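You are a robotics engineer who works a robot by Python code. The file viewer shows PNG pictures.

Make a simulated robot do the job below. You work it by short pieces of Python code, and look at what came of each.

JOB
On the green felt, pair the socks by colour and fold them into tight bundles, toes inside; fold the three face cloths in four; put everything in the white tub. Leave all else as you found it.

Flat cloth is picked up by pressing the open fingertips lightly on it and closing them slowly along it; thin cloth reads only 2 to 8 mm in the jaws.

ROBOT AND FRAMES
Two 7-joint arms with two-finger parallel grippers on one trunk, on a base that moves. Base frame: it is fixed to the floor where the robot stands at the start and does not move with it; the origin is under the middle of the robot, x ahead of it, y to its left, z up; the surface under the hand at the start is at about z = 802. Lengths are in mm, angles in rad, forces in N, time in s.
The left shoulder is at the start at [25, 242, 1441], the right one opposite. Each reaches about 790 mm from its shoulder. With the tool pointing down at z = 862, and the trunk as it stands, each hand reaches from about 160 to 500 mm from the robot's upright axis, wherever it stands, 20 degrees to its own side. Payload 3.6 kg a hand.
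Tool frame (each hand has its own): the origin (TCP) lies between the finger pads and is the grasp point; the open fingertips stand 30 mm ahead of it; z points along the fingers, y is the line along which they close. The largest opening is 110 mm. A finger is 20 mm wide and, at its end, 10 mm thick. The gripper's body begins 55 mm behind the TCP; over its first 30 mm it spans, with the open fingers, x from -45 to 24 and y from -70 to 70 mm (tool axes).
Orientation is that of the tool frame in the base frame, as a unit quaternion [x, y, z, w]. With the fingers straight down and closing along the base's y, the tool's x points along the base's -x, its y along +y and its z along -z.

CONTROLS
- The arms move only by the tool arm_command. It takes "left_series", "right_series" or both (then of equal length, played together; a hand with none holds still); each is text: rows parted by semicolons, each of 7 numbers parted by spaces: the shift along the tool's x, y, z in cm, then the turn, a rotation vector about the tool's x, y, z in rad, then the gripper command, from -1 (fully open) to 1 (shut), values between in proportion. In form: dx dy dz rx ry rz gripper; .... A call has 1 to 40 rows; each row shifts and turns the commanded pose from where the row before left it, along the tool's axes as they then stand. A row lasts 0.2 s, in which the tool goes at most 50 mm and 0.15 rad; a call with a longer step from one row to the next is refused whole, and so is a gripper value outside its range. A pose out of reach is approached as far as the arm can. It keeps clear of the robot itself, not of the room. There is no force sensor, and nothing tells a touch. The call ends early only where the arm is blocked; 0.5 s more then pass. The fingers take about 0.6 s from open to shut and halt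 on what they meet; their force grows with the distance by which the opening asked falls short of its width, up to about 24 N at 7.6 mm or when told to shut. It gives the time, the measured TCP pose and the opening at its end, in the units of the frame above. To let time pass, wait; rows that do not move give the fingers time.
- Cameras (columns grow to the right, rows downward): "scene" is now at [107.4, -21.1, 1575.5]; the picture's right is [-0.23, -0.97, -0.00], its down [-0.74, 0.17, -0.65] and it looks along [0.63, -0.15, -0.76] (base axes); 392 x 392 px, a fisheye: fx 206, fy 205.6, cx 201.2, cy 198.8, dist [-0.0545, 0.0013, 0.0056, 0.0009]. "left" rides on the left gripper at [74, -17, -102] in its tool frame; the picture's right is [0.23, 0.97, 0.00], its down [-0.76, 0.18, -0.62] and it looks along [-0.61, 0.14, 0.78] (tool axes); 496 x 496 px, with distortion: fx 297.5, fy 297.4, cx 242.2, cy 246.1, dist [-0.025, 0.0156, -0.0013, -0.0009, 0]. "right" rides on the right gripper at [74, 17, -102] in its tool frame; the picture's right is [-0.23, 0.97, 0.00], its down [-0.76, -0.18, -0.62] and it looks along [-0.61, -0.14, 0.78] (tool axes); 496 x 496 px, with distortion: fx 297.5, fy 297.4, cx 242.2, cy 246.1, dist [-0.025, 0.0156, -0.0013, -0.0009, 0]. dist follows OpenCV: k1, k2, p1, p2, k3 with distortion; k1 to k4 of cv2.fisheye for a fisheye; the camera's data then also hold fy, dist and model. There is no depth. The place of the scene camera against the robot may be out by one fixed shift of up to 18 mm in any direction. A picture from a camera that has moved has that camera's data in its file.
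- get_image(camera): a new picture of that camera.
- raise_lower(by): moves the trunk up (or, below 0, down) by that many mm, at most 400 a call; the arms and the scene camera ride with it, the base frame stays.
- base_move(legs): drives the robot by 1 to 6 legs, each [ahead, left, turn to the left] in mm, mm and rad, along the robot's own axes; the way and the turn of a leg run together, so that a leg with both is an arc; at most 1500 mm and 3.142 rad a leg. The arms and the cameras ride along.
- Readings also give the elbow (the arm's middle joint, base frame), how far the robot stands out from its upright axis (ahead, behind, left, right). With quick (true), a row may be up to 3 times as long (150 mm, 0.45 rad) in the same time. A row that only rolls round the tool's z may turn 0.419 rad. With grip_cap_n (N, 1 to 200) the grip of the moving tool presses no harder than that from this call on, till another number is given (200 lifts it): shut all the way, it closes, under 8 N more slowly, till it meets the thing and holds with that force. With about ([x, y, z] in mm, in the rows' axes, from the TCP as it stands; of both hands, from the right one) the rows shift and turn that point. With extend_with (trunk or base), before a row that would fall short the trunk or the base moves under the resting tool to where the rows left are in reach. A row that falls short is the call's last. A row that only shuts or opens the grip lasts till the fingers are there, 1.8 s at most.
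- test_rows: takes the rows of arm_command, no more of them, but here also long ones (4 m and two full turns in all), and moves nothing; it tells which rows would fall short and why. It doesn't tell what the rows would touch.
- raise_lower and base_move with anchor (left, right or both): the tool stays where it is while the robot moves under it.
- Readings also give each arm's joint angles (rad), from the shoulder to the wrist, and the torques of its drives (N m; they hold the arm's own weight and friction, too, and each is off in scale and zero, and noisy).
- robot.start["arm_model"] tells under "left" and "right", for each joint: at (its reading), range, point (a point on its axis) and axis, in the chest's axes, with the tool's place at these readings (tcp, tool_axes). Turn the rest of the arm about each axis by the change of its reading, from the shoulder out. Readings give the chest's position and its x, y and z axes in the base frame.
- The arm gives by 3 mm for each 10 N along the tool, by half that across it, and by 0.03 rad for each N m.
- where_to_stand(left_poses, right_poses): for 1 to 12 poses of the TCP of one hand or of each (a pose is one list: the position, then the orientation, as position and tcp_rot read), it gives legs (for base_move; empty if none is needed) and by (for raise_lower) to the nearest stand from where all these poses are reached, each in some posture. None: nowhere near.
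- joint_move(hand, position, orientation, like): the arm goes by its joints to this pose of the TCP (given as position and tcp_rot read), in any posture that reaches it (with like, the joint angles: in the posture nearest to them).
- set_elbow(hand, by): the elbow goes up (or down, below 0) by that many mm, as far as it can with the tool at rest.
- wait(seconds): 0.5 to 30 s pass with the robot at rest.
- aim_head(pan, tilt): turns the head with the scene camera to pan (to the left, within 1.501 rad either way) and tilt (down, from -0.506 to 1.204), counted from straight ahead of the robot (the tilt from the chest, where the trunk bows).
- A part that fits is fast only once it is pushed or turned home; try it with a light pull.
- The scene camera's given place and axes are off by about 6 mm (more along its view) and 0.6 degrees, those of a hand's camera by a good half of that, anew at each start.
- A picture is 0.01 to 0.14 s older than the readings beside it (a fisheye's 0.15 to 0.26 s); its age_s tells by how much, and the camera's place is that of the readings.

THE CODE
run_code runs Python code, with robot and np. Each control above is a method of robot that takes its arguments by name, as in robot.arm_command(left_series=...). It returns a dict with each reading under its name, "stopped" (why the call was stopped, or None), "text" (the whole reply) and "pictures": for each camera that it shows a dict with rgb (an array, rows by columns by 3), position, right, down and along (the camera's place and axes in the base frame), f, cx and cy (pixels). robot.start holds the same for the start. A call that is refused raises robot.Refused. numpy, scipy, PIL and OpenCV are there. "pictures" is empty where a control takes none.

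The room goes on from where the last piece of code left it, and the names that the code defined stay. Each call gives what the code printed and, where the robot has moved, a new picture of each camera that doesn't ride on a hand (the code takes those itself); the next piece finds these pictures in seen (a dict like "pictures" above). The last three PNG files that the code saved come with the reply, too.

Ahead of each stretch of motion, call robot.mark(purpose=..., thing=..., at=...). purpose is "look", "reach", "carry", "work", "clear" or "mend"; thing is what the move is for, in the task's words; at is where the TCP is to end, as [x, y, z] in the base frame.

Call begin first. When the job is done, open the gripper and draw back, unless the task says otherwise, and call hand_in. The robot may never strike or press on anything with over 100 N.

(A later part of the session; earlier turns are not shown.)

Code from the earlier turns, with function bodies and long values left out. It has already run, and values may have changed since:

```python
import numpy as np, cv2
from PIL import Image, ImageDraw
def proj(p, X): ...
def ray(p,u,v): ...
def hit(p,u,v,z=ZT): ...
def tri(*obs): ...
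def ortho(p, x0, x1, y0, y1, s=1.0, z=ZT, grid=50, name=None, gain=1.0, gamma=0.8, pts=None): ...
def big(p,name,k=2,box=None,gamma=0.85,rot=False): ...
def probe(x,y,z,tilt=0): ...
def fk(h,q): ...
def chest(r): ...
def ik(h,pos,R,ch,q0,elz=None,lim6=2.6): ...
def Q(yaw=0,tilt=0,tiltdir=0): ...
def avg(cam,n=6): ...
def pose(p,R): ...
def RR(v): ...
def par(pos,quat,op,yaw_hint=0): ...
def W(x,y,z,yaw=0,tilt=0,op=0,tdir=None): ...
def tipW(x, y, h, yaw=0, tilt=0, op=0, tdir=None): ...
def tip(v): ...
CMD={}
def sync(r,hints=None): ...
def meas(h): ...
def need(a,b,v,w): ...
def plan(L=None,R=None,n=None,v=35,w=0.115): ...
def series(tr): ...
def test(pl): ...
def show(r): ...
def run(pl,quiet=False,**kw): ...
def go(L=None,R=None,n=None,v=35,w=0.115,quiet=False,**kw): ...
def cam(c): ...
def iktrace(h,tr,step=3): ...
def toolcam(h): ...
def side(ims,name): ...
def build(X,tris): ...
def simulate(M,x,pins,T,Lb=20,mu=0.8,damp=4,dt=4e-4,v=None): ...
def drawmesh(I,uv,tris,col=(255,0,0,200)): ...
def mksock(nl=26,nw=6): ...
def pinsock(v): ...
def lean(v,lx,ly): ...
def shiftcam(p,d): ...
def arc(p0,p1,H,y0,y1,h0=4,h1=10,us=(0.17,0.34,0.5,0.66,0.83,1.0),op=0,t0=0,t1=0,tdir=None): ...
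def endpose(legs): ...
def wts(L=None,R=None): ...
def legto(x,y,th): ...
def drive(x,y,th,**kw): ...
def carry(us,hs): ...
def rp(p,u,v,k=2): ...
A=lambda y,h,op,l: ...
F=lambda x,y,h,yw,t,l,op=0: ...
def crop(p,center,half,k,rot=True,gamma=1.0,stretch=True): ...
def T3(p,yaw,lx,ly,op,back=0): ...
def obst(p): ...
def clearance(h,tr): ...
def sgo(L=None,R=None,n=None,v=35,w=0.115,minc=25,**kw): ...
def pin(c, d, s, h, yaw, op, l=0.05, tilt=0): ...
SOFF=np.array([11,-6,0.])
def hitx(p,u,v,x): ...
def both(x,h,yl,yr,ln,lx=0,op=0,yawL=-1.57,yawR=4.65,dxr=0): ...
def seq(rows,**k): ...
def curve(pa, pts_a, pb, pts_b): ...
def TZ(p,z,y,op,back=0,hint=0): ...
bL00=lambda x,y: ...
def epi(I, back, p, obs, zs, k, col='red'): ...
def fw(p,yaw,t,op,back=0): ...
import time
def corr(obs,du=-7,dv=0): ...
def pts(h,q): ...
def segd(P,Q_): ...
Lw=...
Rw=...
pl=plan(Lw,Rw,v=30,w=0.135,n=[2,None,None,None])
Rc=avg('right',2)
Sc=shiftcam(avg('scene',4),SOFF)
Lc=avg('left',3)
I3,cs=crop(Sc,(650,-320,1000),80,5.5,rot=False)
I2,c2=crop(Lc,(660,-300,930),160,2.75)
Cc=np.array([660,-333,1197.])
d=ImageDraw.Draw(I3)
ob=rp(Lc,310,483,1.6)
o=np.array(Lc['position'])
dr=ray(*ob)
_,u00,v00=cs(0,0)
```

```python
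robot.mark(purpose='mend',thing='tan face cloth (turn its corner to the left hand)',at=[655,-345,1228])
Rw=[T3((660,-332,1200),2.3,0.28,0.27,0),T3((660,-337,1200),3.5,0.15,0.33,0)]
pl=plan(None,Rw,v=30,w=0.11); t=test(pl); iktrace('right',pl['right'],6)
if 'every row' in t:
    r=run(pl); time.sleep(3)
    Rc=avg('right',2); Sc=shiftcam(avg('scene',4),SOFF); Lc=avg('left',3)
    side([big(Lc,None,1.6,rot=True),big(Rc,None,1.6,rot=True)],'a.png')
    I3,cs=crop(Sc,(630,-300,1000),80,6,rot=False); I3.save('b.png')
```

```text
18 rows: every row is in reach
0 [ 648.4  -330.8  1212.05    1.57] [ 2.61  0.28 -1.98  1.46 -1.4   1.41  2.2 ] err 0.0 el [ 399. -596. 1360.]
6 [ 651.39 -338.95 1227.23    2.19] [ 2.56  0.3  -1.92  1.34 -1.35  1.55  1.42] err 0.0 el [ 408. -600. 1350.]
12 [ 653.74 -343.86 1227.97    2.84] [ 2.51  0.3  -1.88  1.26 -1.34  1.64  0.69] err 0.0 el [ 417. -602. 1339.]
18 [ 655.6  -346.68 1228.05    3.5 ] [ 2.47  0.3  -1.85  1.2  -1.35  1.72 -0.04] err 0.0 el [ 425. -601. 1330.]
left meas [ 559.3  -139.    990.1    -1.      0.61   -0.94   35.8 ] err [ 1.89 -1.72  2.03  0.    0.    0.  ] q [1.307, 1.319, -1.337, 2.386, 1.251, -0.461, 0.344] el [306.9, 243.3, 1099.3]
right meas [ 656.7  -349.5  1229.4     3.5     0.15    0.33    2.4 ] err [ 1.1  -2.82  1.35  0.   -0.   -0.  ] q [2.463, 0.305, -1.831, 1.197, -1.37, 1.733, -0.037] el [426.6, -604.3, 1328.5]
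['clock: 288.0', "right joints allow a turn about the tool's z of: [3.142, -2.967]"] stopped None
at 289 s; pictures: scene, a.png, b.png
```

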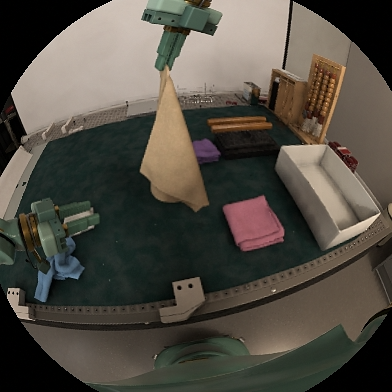

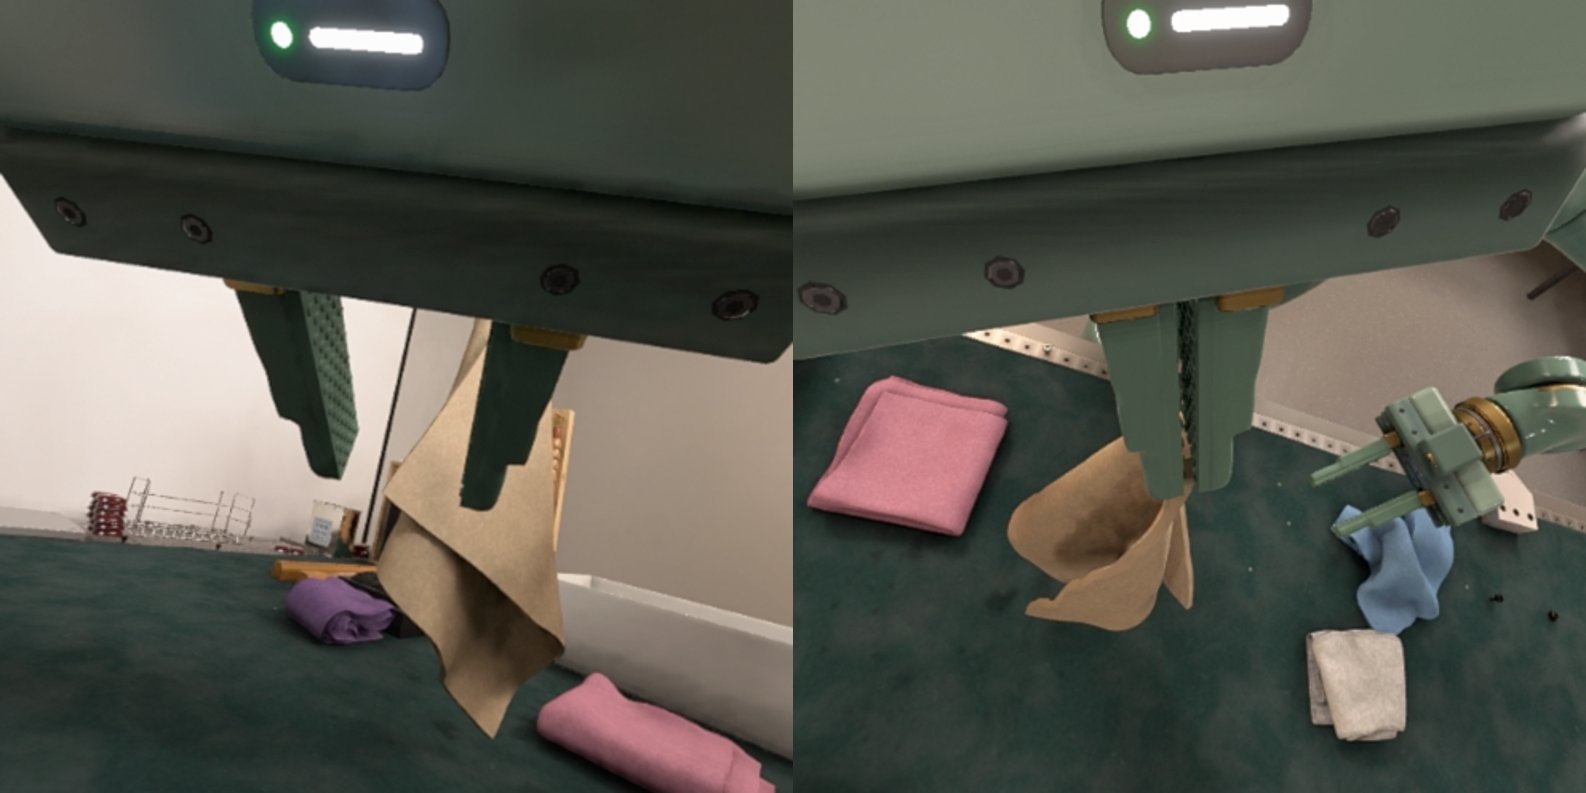

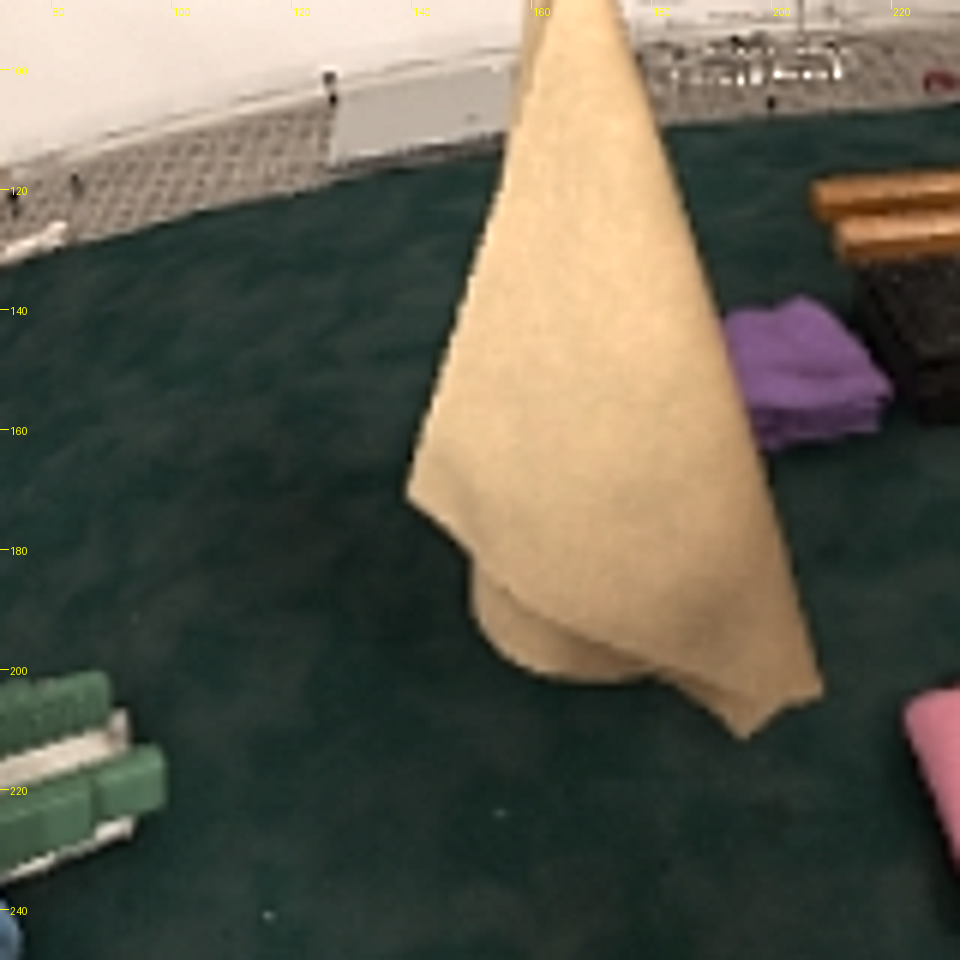

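```python
Rc=avg('right',2); Sc=shiftcam(avg('scene',4),SOFF); Lc=avg('left',3)
A0=tri(rp(Lc,386,494,1.6),cs(408,495))[0]; print(A0)
I1,c1=crop(Rc,A0,50,6); I2,c2=crop(Lc,A0,60,5); I3,cs=crop(Sc,A0,30,10,rot=False)
side([I1,I2,I3],'a.png')
```

```text
[ 670.37 -266.76  968.46]
at 289 s; pictures: a.png
```

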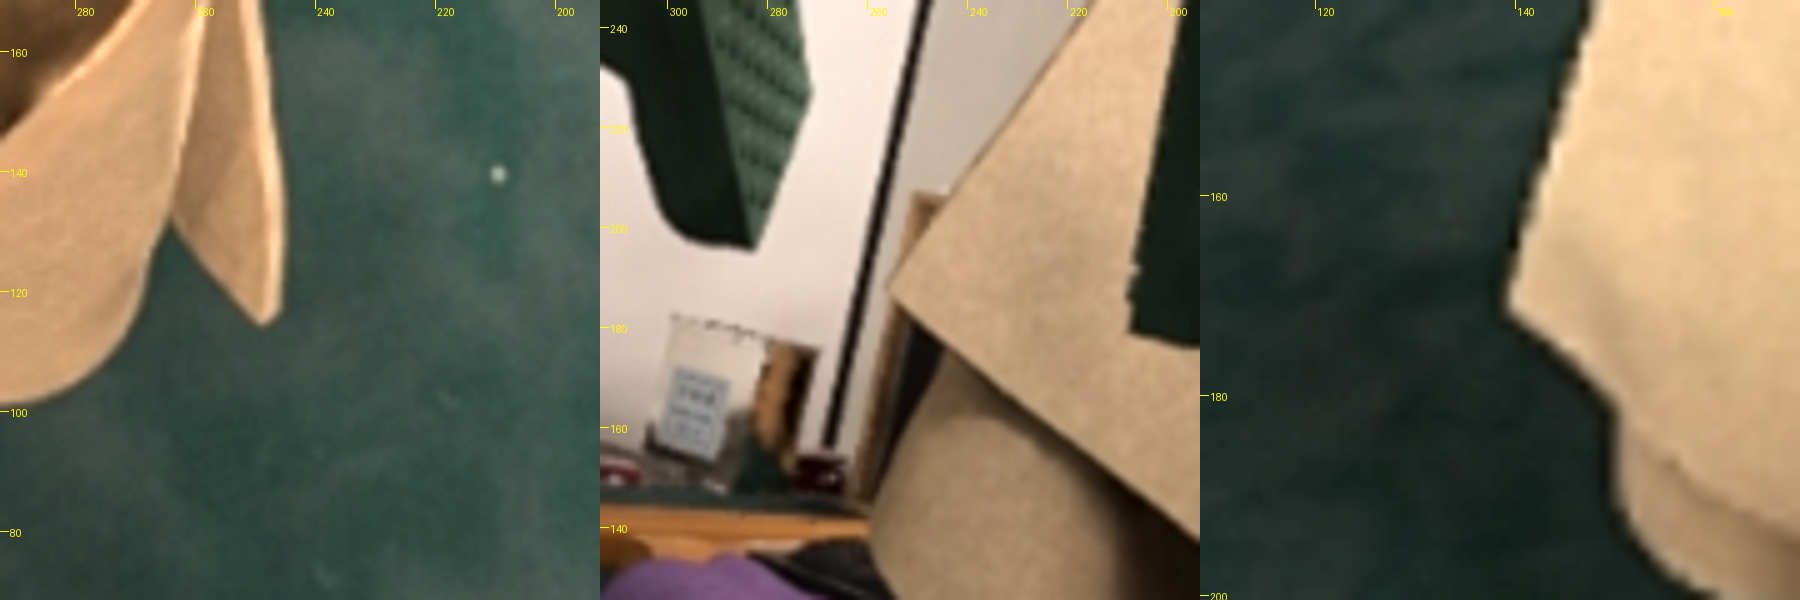

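```python
print('A',tri(c1(265,323),c2(290,290),cs(308,312)), tri(c1(265,323),cs(308,312)), tri(c1(265,323),c2(290,290)))
def oncurve(obs,back,poly):
    best=None
    for a,b in zip(poly[:-1],poly[1:]):
        for t in np.linspace(0,1,40):
            q=np.array(a)*(1-t)+np.array(b)*t; X,e=tri(obs,back(*q))
            if best is None or e[0]<best[1]: best=(X.round(1),round(e[0],2))
    return best
for q in [(220,280),(175,228)]: print('hem',oncurve(c1(*q),c2,[(290,290),(400,380),(600,540)]))
for q in [(276,250),(272,170),(258,60)]: print('edge',oncurve(c1(*q),c2,[(290,290),(345,200),(470,30)]))
for q in [(360,350),(410,405),(480,465),(600,540)]: print('hemS',oncurve(cs(*q),c2,[(290,290),(400,380),(600,540),(700,620)]))
for q in [(330,215),(360,110),(392,0)]: print('edgeS',oncurve(cs(*q),c2,[(290,290),(345,200),(470,30),(520,-60)]))
```

```text
A (array([ 674.57, -268.5 ,  966.26]), [3.618222028716357, 2.745727895695166, 3.8955042845368744]) (array([ 676.57, -267.25,  960.57]), [2.399403022625468, 2.3994030226255405]) (array([ 677.19, -272.22,  968.98]), [0.21750201386829426, 0.217502013868253])
hem (array([ 670.7, -281.1,  963.7]), 0.16)
hem (array([ 661.5, -290.8,  956.8]), 0.16)
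edge (array([ 668. , -280.6,  999.7]), 0.02)
edge (array([ 659.7, -291.6, 1029. ]), 0.05)
edge (array([ 649. , -291.9, 1028.2]), 8.88)
hemS (array([ 660. , -276.7,  961. ]), 0.02)
hemS (array([ 646.9, -286.2,  952.9]), 0.29)
hemS (array([ 633.3, -299.5,  943.5]), 0.2)
hemS (array([ 617. , -322.9,  929.7]), 0.12)
edgeS (array([ 667.2, -276.7,  995.3]), 0.01)
edgeS (array([ 657.7, -289. , 1028.2]), 0.09)
edgeS (array([ 658. , -300.2, 1052.4]), 0.71)
at 289 s; pictures: none, as the robot has not moved
```

```python
Rw=[T3((655,-330,1200),4.3,0.1,0.33,0)]
Lw=[fw((622,-178,985),-1.65,1.15,36)]
r=sgo(L=Lw,R=Rw,v=25,w=0.09); time.sleep(3)
Rc=avg('right',2); Sc=shiftcam(avg('scene',4),SOFF); Lc=avg('left',3)
side([big(Lc,None,1.6,rot=True),big(Rc,None,1.6,rot=True)],'a.png')
I3,cs=crop(Sc,(630,-300,1000),80,6,rot=False); I3.save('b.png')
```

```text
11 rows: every row is in reach
left arm clearance (153, 11, array([ 398.,  184., 1058.]))
right arm clearance (344, 11, array([ 335., -567., 1249.]))
left meas [ 625.6  -151.2   999.3    -1.65   -0.09   -1.15   35.8 ] err [ 1.43 -0.5   2.05 -0.    0.   -0.  ] q [1.372, 0.948, -1.215, 1.67, 2.723, -1.213, -0.899] el [398.6, 183.0, 1070.6]
right meas [ 654.   -342.5  1227.8     4.3     0.1     0.33    2.4 ] err [ 1.94 -2.8  -0.43  0.   -0.    0.  ] q [2.447, 0.274, -1.819, 1.143, -1.363, 1.792, -0.874] el [434.1, -593.6, 1322.8]
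['clock: 291.6', "left joints allow a turn about the tool's z of: [3.316, -4.014]", "right joints allow a turn about the tool's z of: [4.189, -2.094]"] stopped None
at 294 s; pictures: scene, a.png, b.png
```

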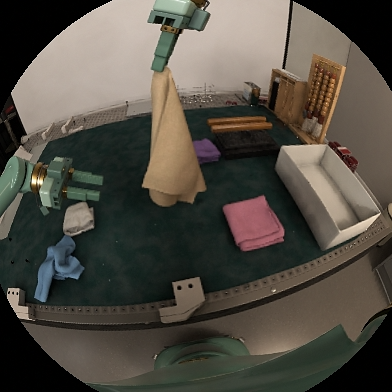

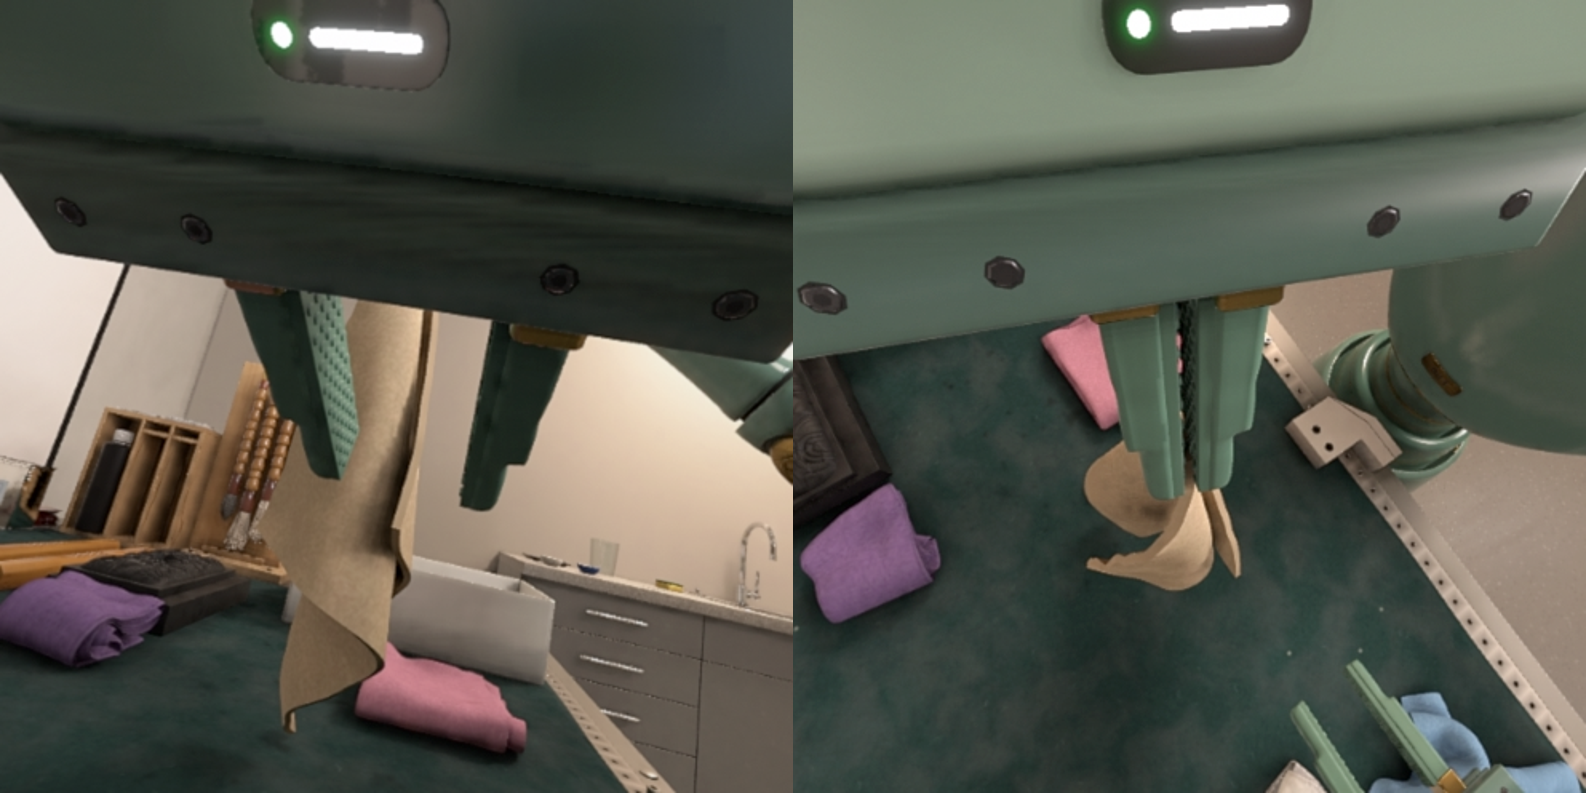

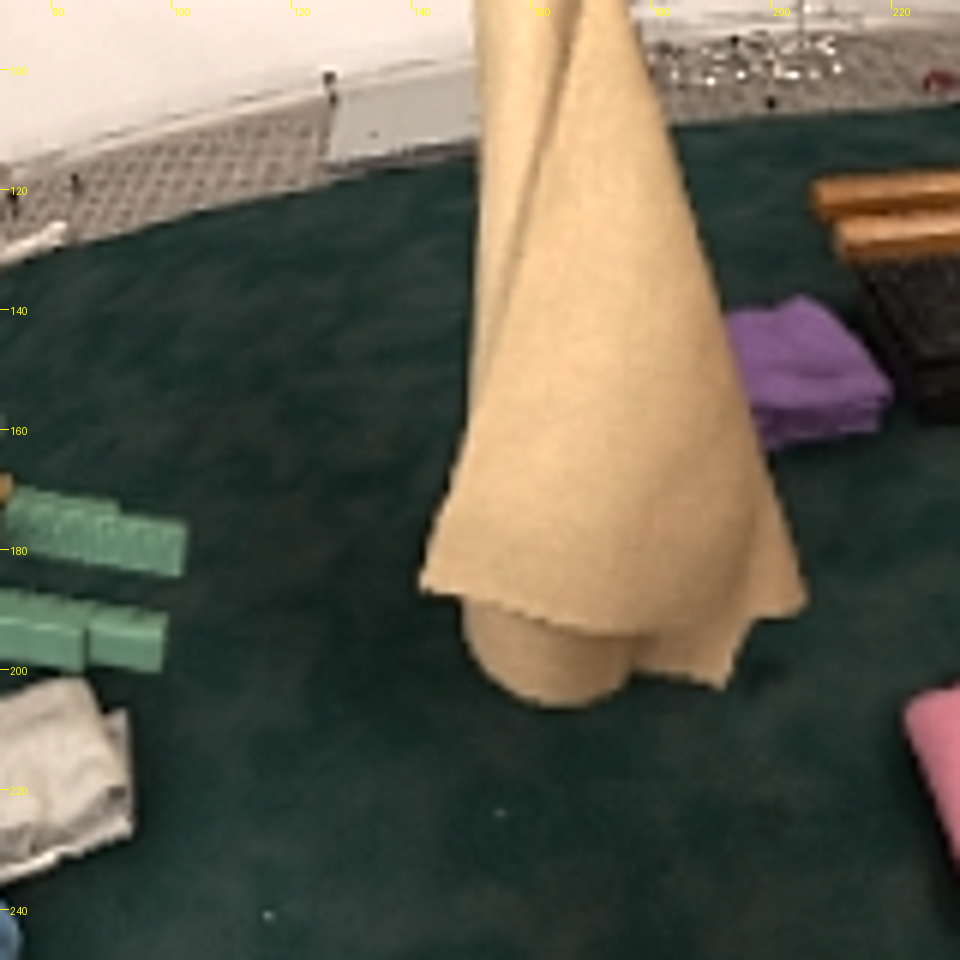

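```python
Rc=avg('right',2); Sc=shiftcam(avg('scene',4),SOFF); Lc=avg('left',3)
A0=tri(rp(Lc,397,529,1.6),cs(422,588))[0]; print(A0)
I1,c1=crop(Rc,A0,50,6); I2,c2=crop(Lc,A0,50,6); I3,cs=crop(Sc,A0,30,10,rot=False)
side([I1,I2,I3],'a.png')
v=meas('left'); R_=RR(v)
for s in (18,-18):
  for xx in (-8,8):
    P=tip(v)+R_.apply([xx,s,0]); print(s,xx,P.round(),(495.5-proj(Lc,P)[0])*1.6,proj(Sc,P)[0],(495.5-proj(Rc,P)[0])*1.6)
```

```text
[ 624.6  -269.21  964.9 ]
18 -8 [ 641. -183.  994.] [360.07 437.25] [101.14 178.85] [517.63 701.1 ]
18 8 [ 642. -177.  980.] [345.35 479.06] [100.68 184.01] [515.74 704.77]
-18 -8 [ 605. -180.  994.] [468.19 458.65] [ 98.4  191.07] [558.55 668.66]
-18 8 [ 606. -174.  980.] [460.23 503.42] [ 98.11 196.21] [555.25 673.39]
at 294 s; pictures: a.png
```

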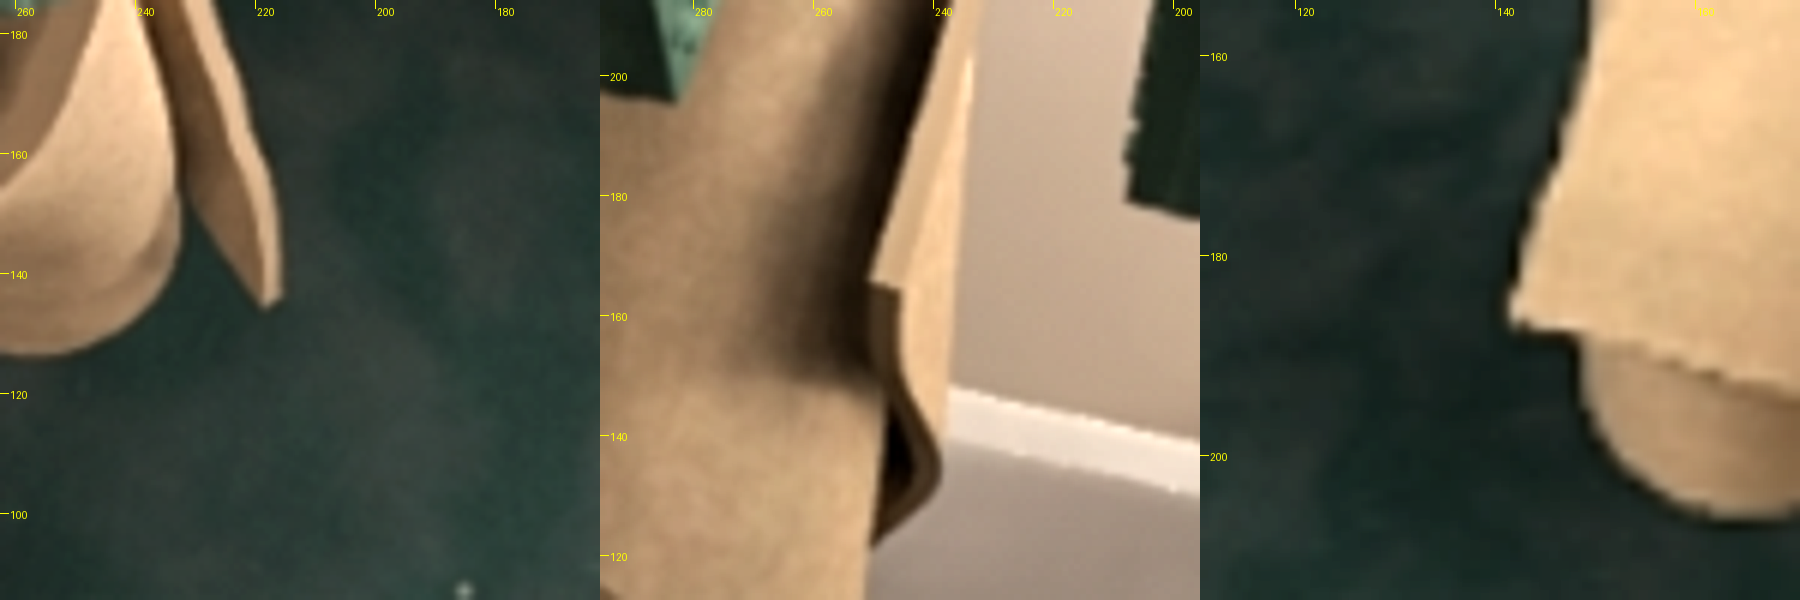

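```python
X,e=tri(corr(c1(272,302),-4),c2(286,285),cs(310,325)); print(X,e)
X2,e=tri(c2(286,285),cs(310,325)); print(X2,e)
for q in [(380,335),(450,360),(560,390)]: print('hemS',oncurve(cs(*q),c2,[(286,285),(285,350),(305,410),(330,465)]))
yw=-1.72; tl=1.25
R_=RR(fw(X2,yw,tl,30)); off=tip(meas('left'))-tip(CMD['left']); print(off)
P=X2+R_.apply([-6,-1,18])-off; print(P)
robot.mark(purpose='mend',thing='tan face cloth (regrip the left corner)',at=list(fw(P,yw,tl,30)[:3]))
Lw=[fw(P,yw,tl,26,back=45),fw(P,yw,tl,23,back=2),fw(P,yw,tl,0)]
r=sgo(L=Lw,v=[25,12,12],n=[3,4,2])
Lc=avg('left',2); Sc=shiftcam(avg('scene',3),SOFF)
I2,c2=crop(Lc,X2,70,6.4,gamma=0.7); I,cs=crop(Sc,X2,30,15,rot=False)
side([I2,I],'a.png')
```

```text
[ 624.74 -268.03  964.44] [0.3417615594241074, 2.110506774065995, 2.2805855838428117]
[ 624.53 -268.27  964.52] [2.184769884360151, 2.1847698843603927]
hemS (array([ 623.6, -282.4,  955.3]), 0.02)
hemS (array([ 619.5, -296.4,  947.5]), 0.04)
hemS (array([ 614.4, -319. ,  938.9]), 1.4)
[ 1.52 -0.53  2.11]
[ 619.2  -286.35  962.43]
9 rows: every row is in reach
left arm clearance (127, 9, array([ 650.,  -80., 1032.]))
left meas [ 623.7  -258.8   972.4    -1.72   -0.19   -1.23    0.  ] err [ 0.26 -0.6   0.51 -0.   -0.01  0.  ] q [1.223, 0.648, -1.1, 1.585, 2.546, -1.152, -0.869] el [438.8, 117.1, 1011.5]
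right meas [ 654.1  -342.4  1228.1     4.3     0.1     0.33    2.4 ] err [ 2.04 -2.7  -0.13  0.   -0.    0.  ] q [2.447, 0.272, -1.819, 1.143, -1.363, 1.792, -0.873] el [434.1, -593.6, 1322.8]
['clock: 296.2', "left joints allow a turn about the tool's z of: [3.142, -4.189]"] stopped None
at 297 s; pictures: scene, a.png
```

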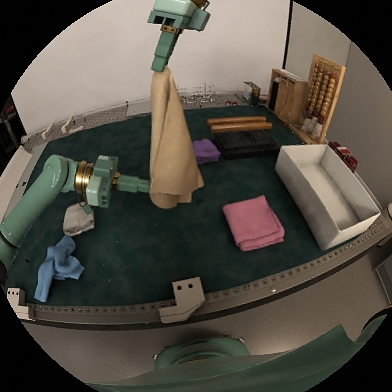

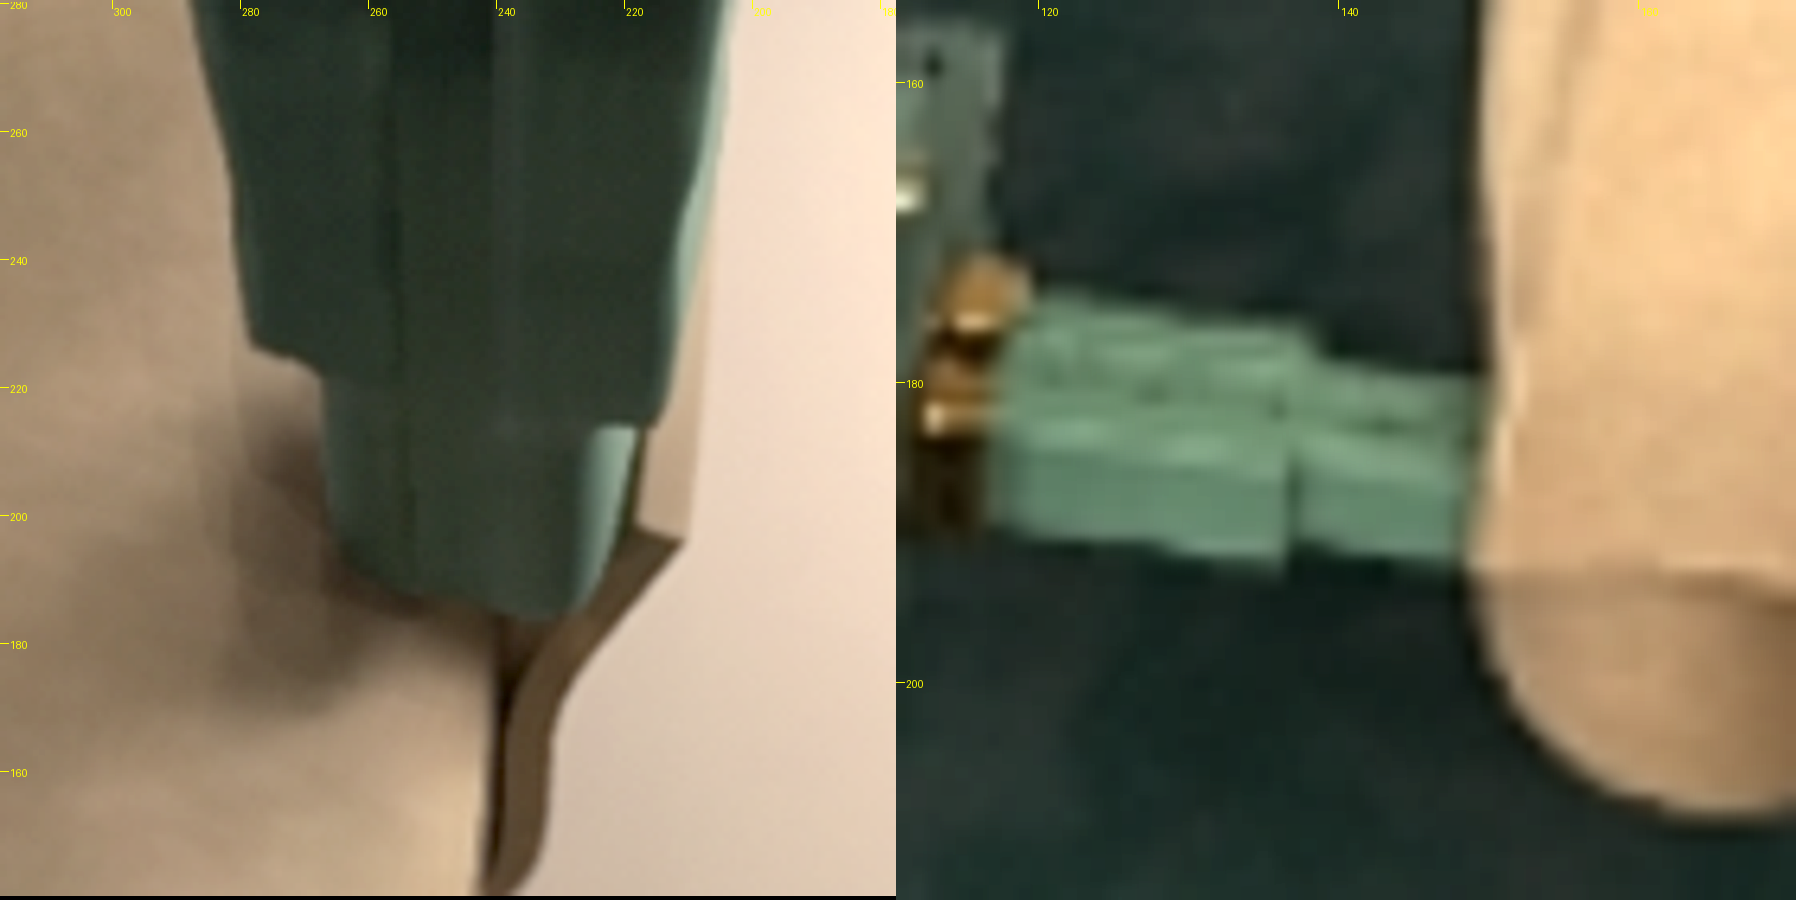

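```python
P0=P.copy()
Lw=[fw(P0+[1,0,0],yw,tl,0,back=20),fw(P0+[-3,0,0],yw,tl,24,back=36)]
r=sgo(L=Lw,v=[10,10],n=[2,2]); time.sleep(3)
Rc=avg('right',2); Sc=shiftcam(avg('scene',4),SOFF); Lc=avg('left',3)
I1,c1=crop(Rc,X2,50,6); I2,c2=crop(Lc,X2,75,4); I3,cs=crop(Sc,X2,30,10,rot=False)
side([I1,I2,I3],'a.png')
ortho(Rc,560,720,-360,-200,s=5,z=962,grid=10,name='b.png')
```

```text
5 rows: every row is in reach
left arm clearance (105, 0, array([ 438.,  115., 1010.]))
left meas [ 625.4  -225.2   984.3    -1.72   -0.19   -1.23   23.9 ] err [-0.11 -0.79  1.06 -0.   -0.    0.01] q [1.218, 0.723, -1.059, 1.6, 2.611, -1.222, -0.871] el [426.9, 131.9, 1021.0]
right meas [ 654.   -342.2  1228.1     4.3     0.1     0.33    2.4 ] err [ 1.94 -2.5  -0.13  0.   -0.    0.  ] q [2.447, 0.272, -1.819, 1.143, -1.363, 1.792, -0.873] el [434.1, -593.6, 1322.8]
['clock: 298.7', "left joints allow a turn about the tool's z of: [3.142, -4.014]"] stopped None
at 299 s; pictures: scene, a.png, b.png
```

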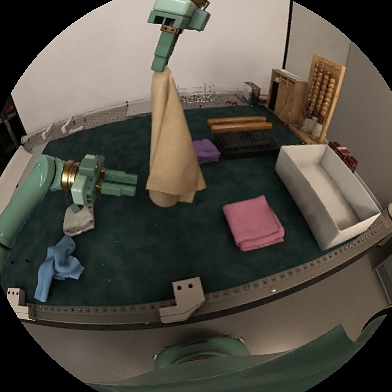

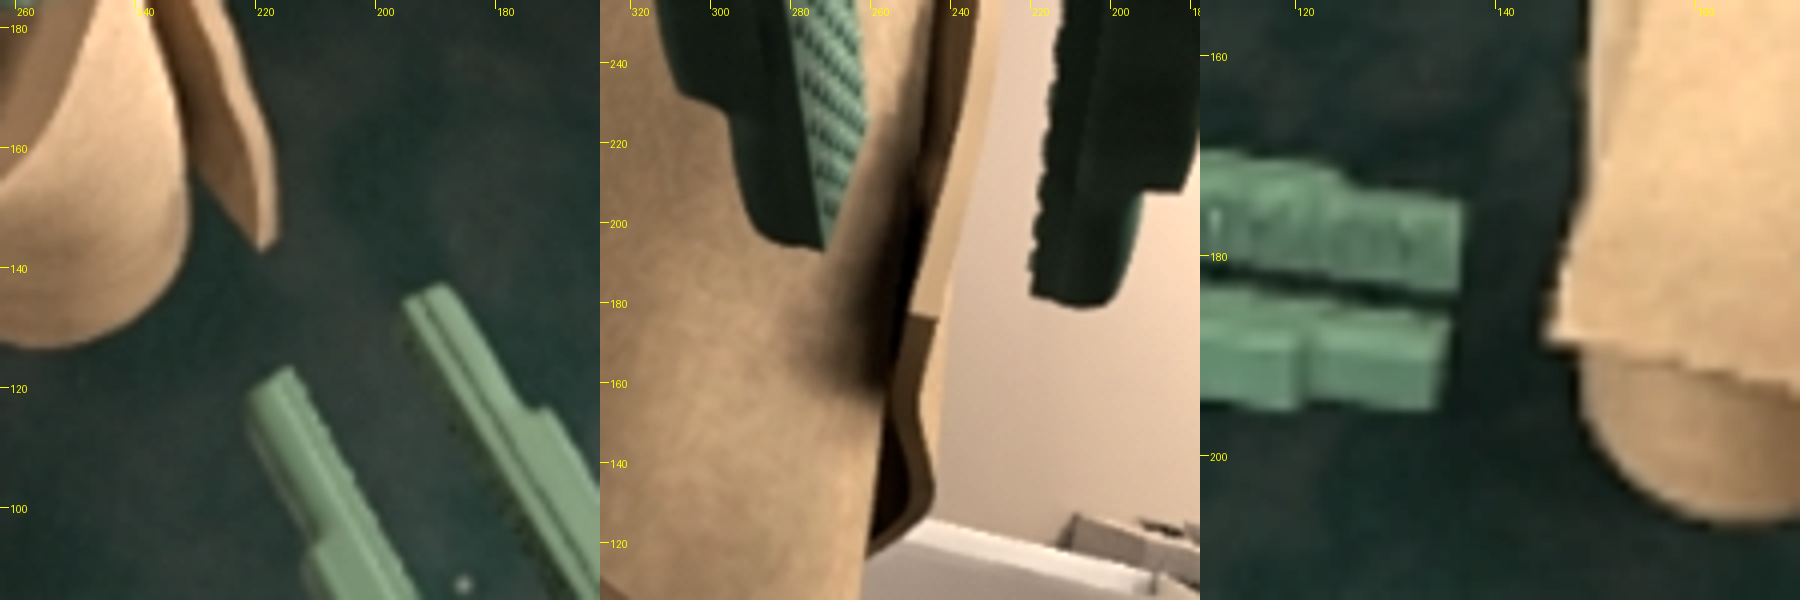

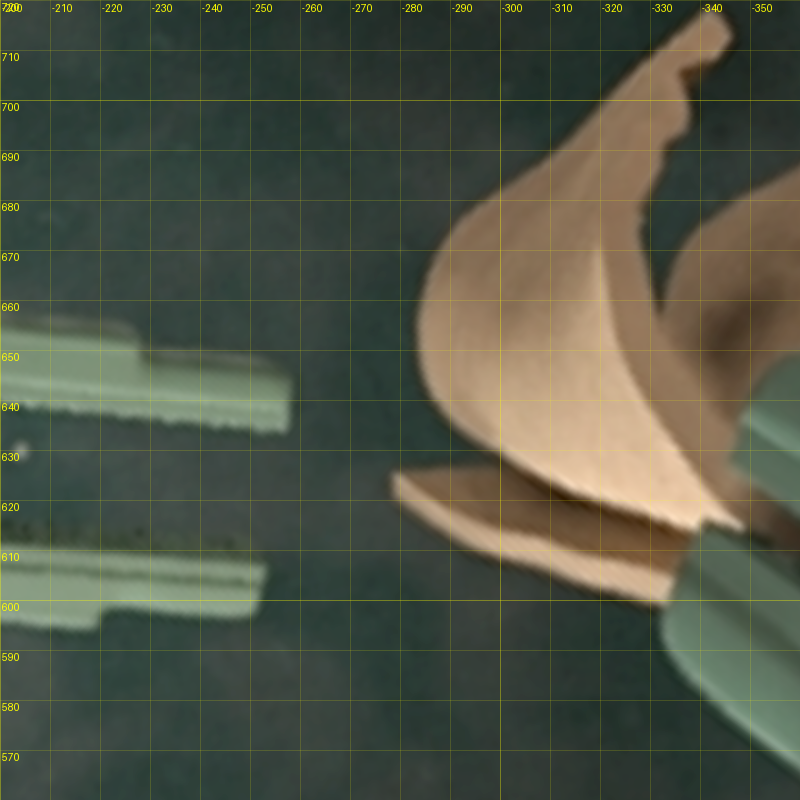

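```python
v=meas('left'); R_=RR(v); print(tip(v),Rc['position'])
for s in (12,-12):
  for xx in (-8,8):
    Pp=tip(v)+R_.apply([xx,s,0]); print(s,xx,Pp.round(1),hit(Rc,*proj(Rc,Pp)[0],962).round(1),proj(Sc,Pp)[0],proj(Lc,Pp)[0])
print(cs(262,203)[1:],cs(258,290)[1:],cs(250,320)[1:],cs(238,408)[1:])
print(c2(225,252)[1:],c2(430,295)[1:])
print(tri(c2(323,317),cs(345,342)),tri(c1(266,247),c2(323,317)),tri(c1(266,247),cs(345,342)))
```

```text
[ 621.1  -253.29  974.68] [ 689.1 -319.2 1350.2]
12 -8 [ 632.6 -257.6  982.3] [ 629.5 -254.3  962. ] [134.68 178.53] [259.67 220.26]
12 8 [ 633.4 -252.6  967.1] [ 632.6 -251.7  962. ] [134.01 183.74] [268.13 194.06]
-12 -8 [ 608.8 -254.   982.2] [ 604.4 -250.4  962. ] [133.25 186.72] [214.88 211.5 ]
-12 8 [ 609.6 -248.9  967.1] [ 608.6 -248.   962. ] [132.65 191.93] [220.54 184.08]
(136.7, 174.8) (136.3, 183.5) (135.5, 186.5) (134.3, 195.3)
(271.25, 192.5) (220.0, 181.75)
(array([ 619.06, -275.15,  962.16]), [1.7105138003539582, 1.710513800353728]) (array([ 622.07, -278.75,  963.41]), [1.9740203455875716, 1.9740203455875764]) (array([ 622.73, -276.33,  955.95]), [1.779518081161271, 1.7795180811612186])
at 299 s; pictures: none, as the robot has not moved
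```

```python
off=tip(meas('left'))-tip(CMD['left']); print(off)
Lw=[fw(np.array(p)-off,yw,tl,o) for p,o in [((616.5,-272,968),20),((610,-282,965.5),20),((601,-292,963),19),((605,-294.5,962.5),0)]]
r=sgo(L=Lw,v=10,n=[3,2,2,2])
Rc=avg('right',2); Sc=shiftcam(avg('scene',3),SOFF); Lc=avg('left',2)
I1,c1=crop(Rc,X2,50,6); I2,c2=crop(Lc,X2,75,4); I3,cs=crop(Sc,X2,30,10,rot=False)
side([I1,I2,I3],'a.png')
```

```text
[-0.18 -0.72  0.9 ]
9 rows: every row is in reach
left arm clearance (102, 9, array([ 434.,  118., 1007.]))
left meas [ 609.2  -268.8   971.8    -1.72   -0.19   -1.23    2.7 ] err [-0.22 -3.18  0.74 -0.   -0.01  0.  ] q [1.211, 0.661, -1.112, 1.653, 2.506, -1.093, -0.857] el [437.0, 117.3, 1011.2]
right meas [ 654.1  -342.4  1228.      4.3     0.1     0.33    2.4 ] err [ 2.04 -2.7  -0.23  0.   -0.    0.  ] q [2.447, 0.272, -1.819, 1.143, -1.363, 1.792, -0.873] el [434.1, -593.6, 1322.8]
['clock: 300.8', "left joints allow a turn about the tool's z of: [3.142, -4.189]"] stopped None
at 302 s; pictures: scene, a.png
```

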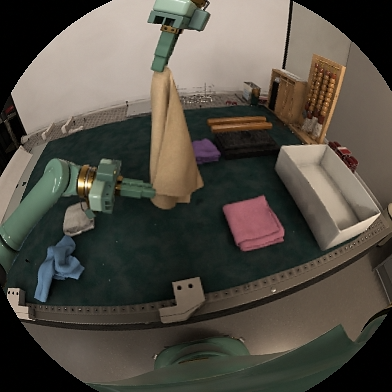

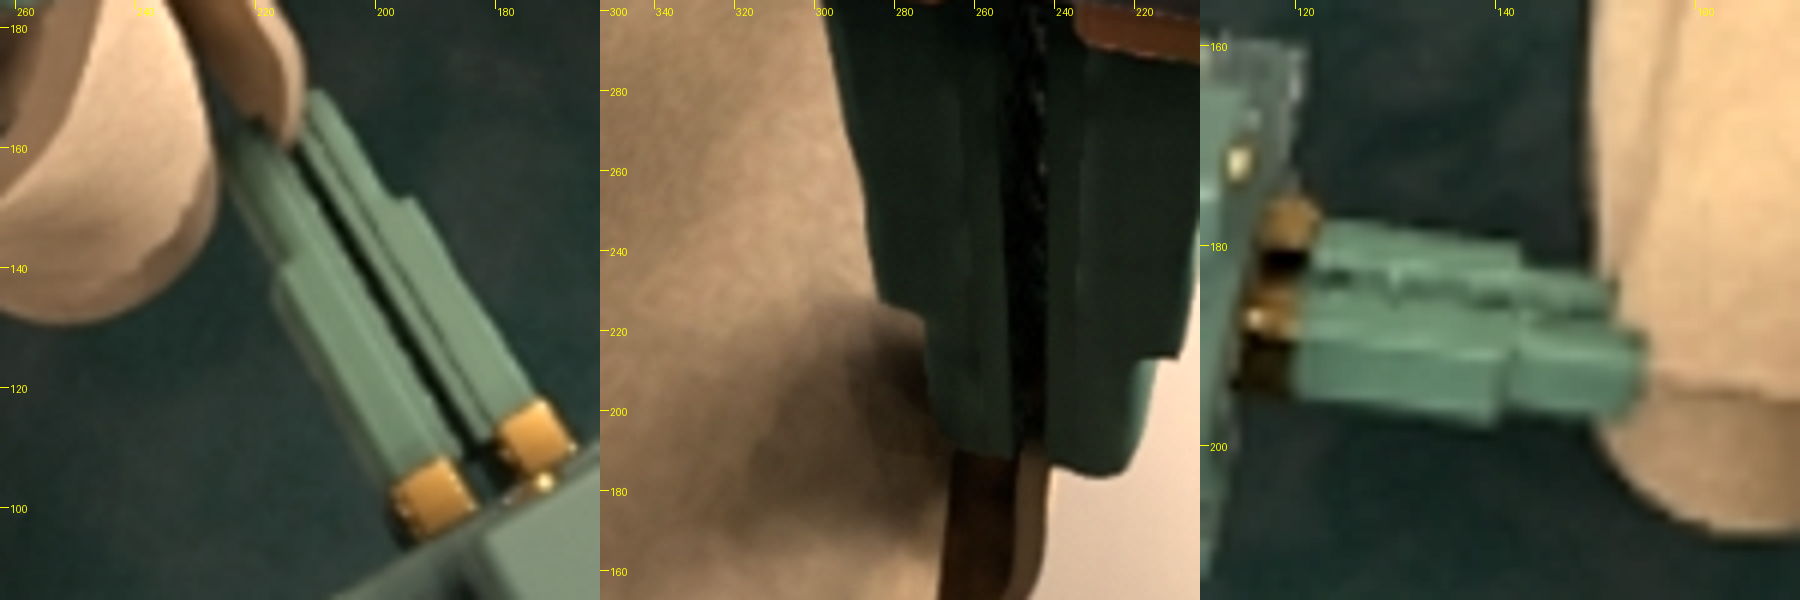

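```python
robot.mark(purpose='work',thing='tan face cloth (spread by two corners)',at=[520,-171,1141])
Lw=[T3((598,-250,1030),-1.68,-0.1,-0.98,0),T3((570,-208,1088),-1.62,0.03,-0.6,0),T3((528,-178,1112),-1.57,0.15,-0.25,0)]
Rw=[T3((635,-352,1190),3.3,0.15,0.28,0),T3((588,-385,1155),2.35,0.15,0.24,0),T3((528,-419,1112),1.57,0.15,0.22,0)]
pl=plan(Lw,Rw,v=30,w=0.13)
print([round(np.linalg.norm(tip(a)-tip(b))) for a,b in zip(pl['left'],pl['right'])])
r=sgo(L=Lw,R=Rw,v=30,w=0.13)
time.sleep(1)
Rc=avg('right',2); Sc=shiftcam(avg('scene',3),SOFF); Lc=avg('left',2)
side([big(Lc,None,1.6,rot=True),big(Rc,None,1.6,rot=True)],'a.png')
big(Sc,'b.png',2.5)
```

```text
[246, 238, 230, 223, 216, 209, 203, 198, 193, 189, 186, 183, 181, 181, 183, 186, 190, 195, 201, 208, 216, 224, 232, 241]
23 rows: every row is in reach
left arm clearance (104, 0, array([ 434.,  119., 1009.]))
right arm clearance (335, 17, array([ 340., -645., 1300.]))
left meas [ 523.6  -173.7  1142.7    -1.57    0.15   -0.25    2.7 ] err [ 0.04 -3.09  1.97  0.   -0.   -0.  ] q [2.248, 0.775, -1.477, 2.068, 2.555, -1.808, 0.382] el [421.5, 144.5, 1254.2]
right meas [ 524.9  -426.5  1140.6     1.57    0.14    0.22    2.4 ] err [ 1.35 -0.98 -0.34 -0.   -0.01  0.  ] q [2.641, 0.721, -1.97, 2.033, -1.374, 1.484, 2.281] el [354.7, -719.4, 1325.8]
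['clock: 307.5', "left joints allow a turn about the tool's z of: [4.014, -3.142]", "right joints allow a turn about the tool's z of: [0.873, -5.236]"] stopped None
at 309 s; pictures: scene, a.png, b.png
```

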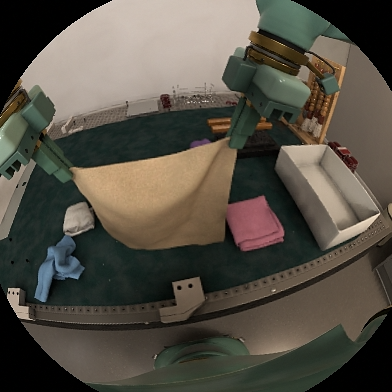

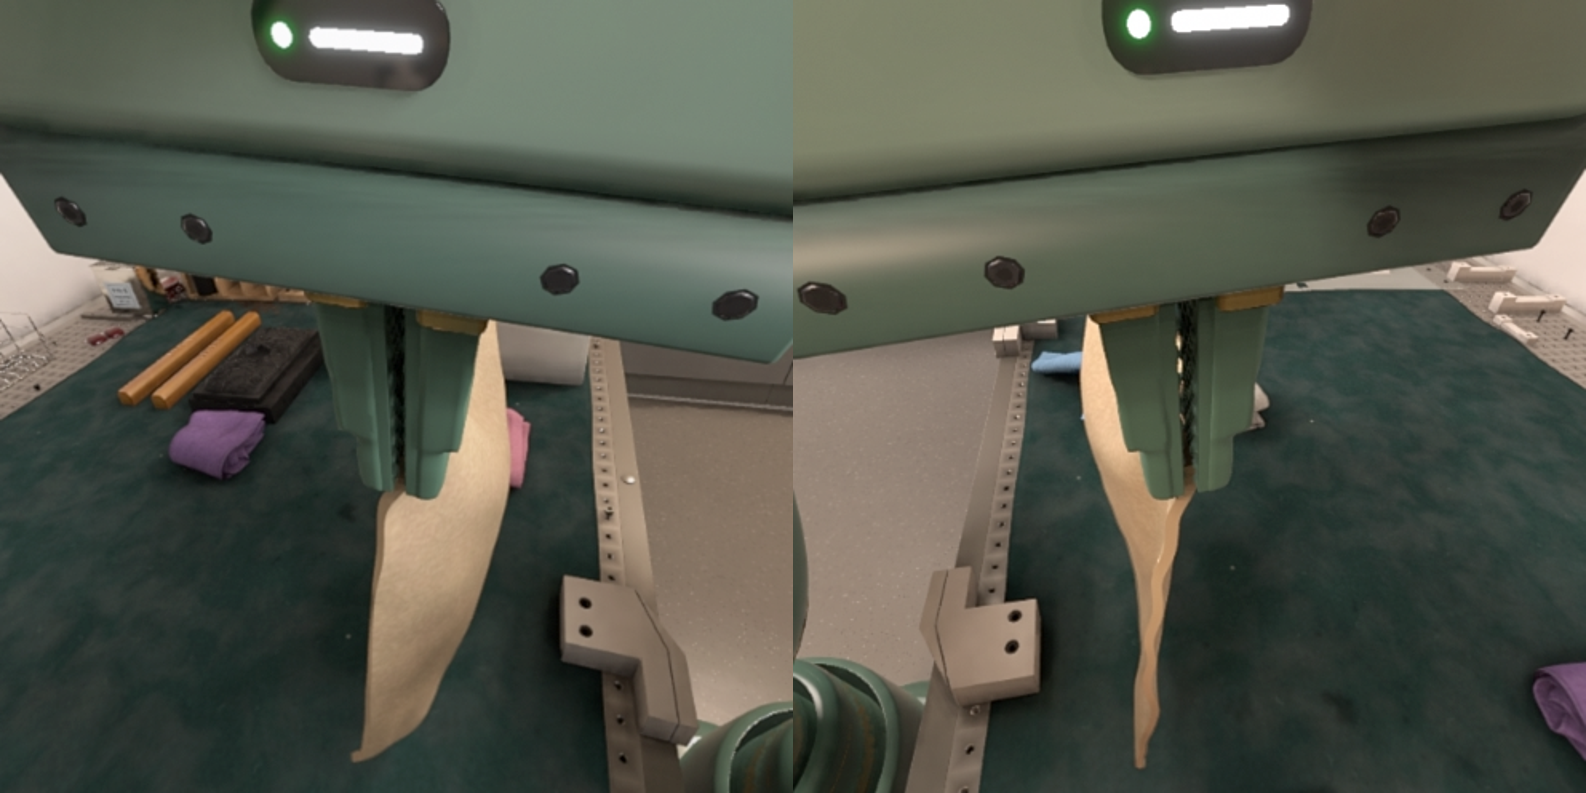

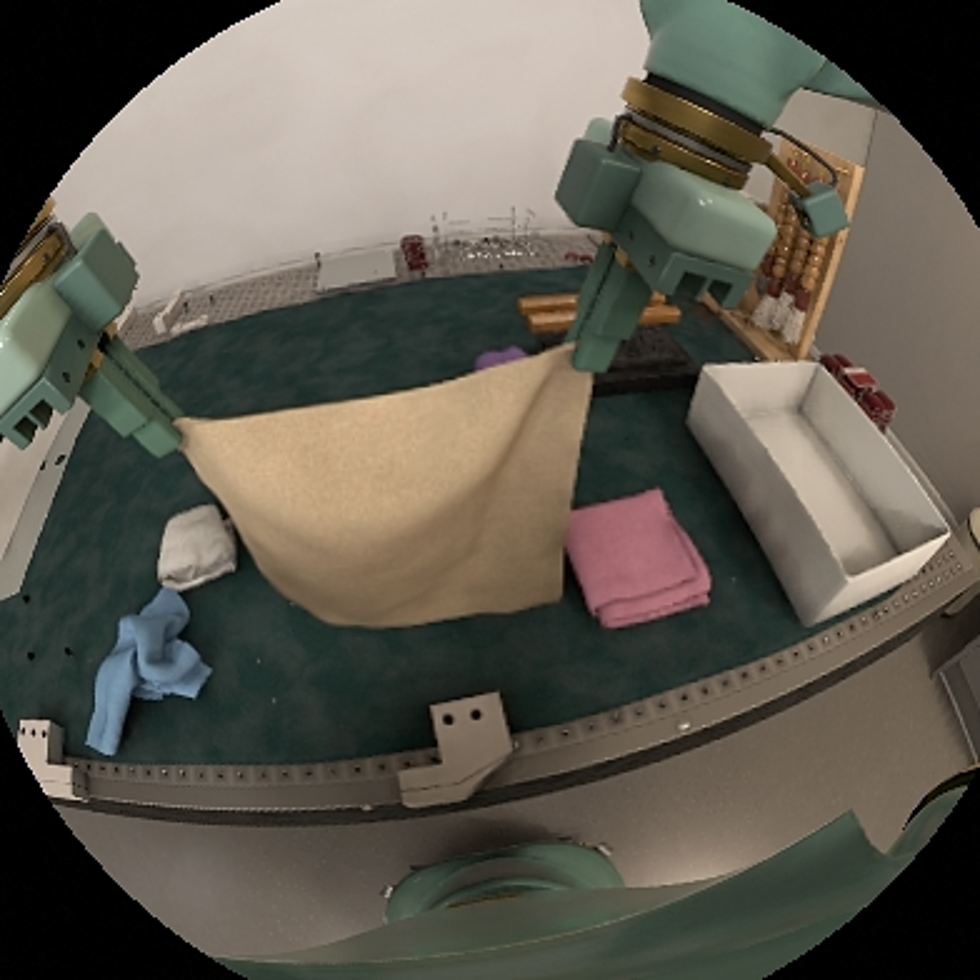

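```python
Rc=avg('right',2); Sc=shiftcam(avg('scene',3),SOFF); Lc=avg('left',2)
print('D',tri(rp(Rc,347,767,1.6),(Sc,561/2.5-.5,600/2.5-.5)))
bk=lambda x,y:(Sc,x/2.5-.5,y/2.5-.5)
hem=[(235,520),(265,580),(300,605),(330,623),(380,628),(450,617),(520,610),(561,600)]
for q in [(355,757),(380,750),(410,733),(435,700),(470,625)]: print(q,oncurve(rp(Lc,*q,1.6),bk,hem), [hit(*rp(Lc,*q,1.6),z).round() for z in (835,845)])
for q in [(380,510),(375,600),(368,700)]: print('edge',q,oncurve(rp(Lc,*q,1.6),bk,[(180,450),(215,495)]+hem))
I3,cs=crop(Sc,(540,-300,950),100,4.8,rot=False); I3.save('a.png')
```

```text
D (array([ 514.1 , -426.98,  855.45]), [1.2008794168502512, 1.2008794168501384])
(355, 757) (array([ 630.7, -223.5,  660.7]), 0.01) [array([ 587., -177.,  835.]), array([ 585., -175.,  845.])]
(380, 750) (array([ 568.2, -180.3,  851.6]), 0.0) [array([ 572., -185.,  835.]), array([ 570., -182.,  845.])]
(410, 733) (array([ 556.1, -203. ,  825.8]), 1.04) [array([ 554., -199.,  835.]), array([ 552., -196.,  845.])]
(435, 700) (array([ 537.5, -214.6,  859.2]), 0.02) [array([ 541., -224.,  835.]), array([ 539., -220.,  845.])]
(470, 625) (array([ 520.8, -269.7,  864.5]), 0.03) [array([ 523., -286.,  835.]), array([ 522., -280.,  845.])]
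edge (380, 510) (array([ 537.2, -177.9, 1094.3]), 0.3)
edge (375, 600) (array([ 547.3, -179.2, 1035.2]), 0.01)
edge (368, 700) (array([ 640.6, -285.8,  633.8]), 0.04)
at 310 s; pictures: a.png
```

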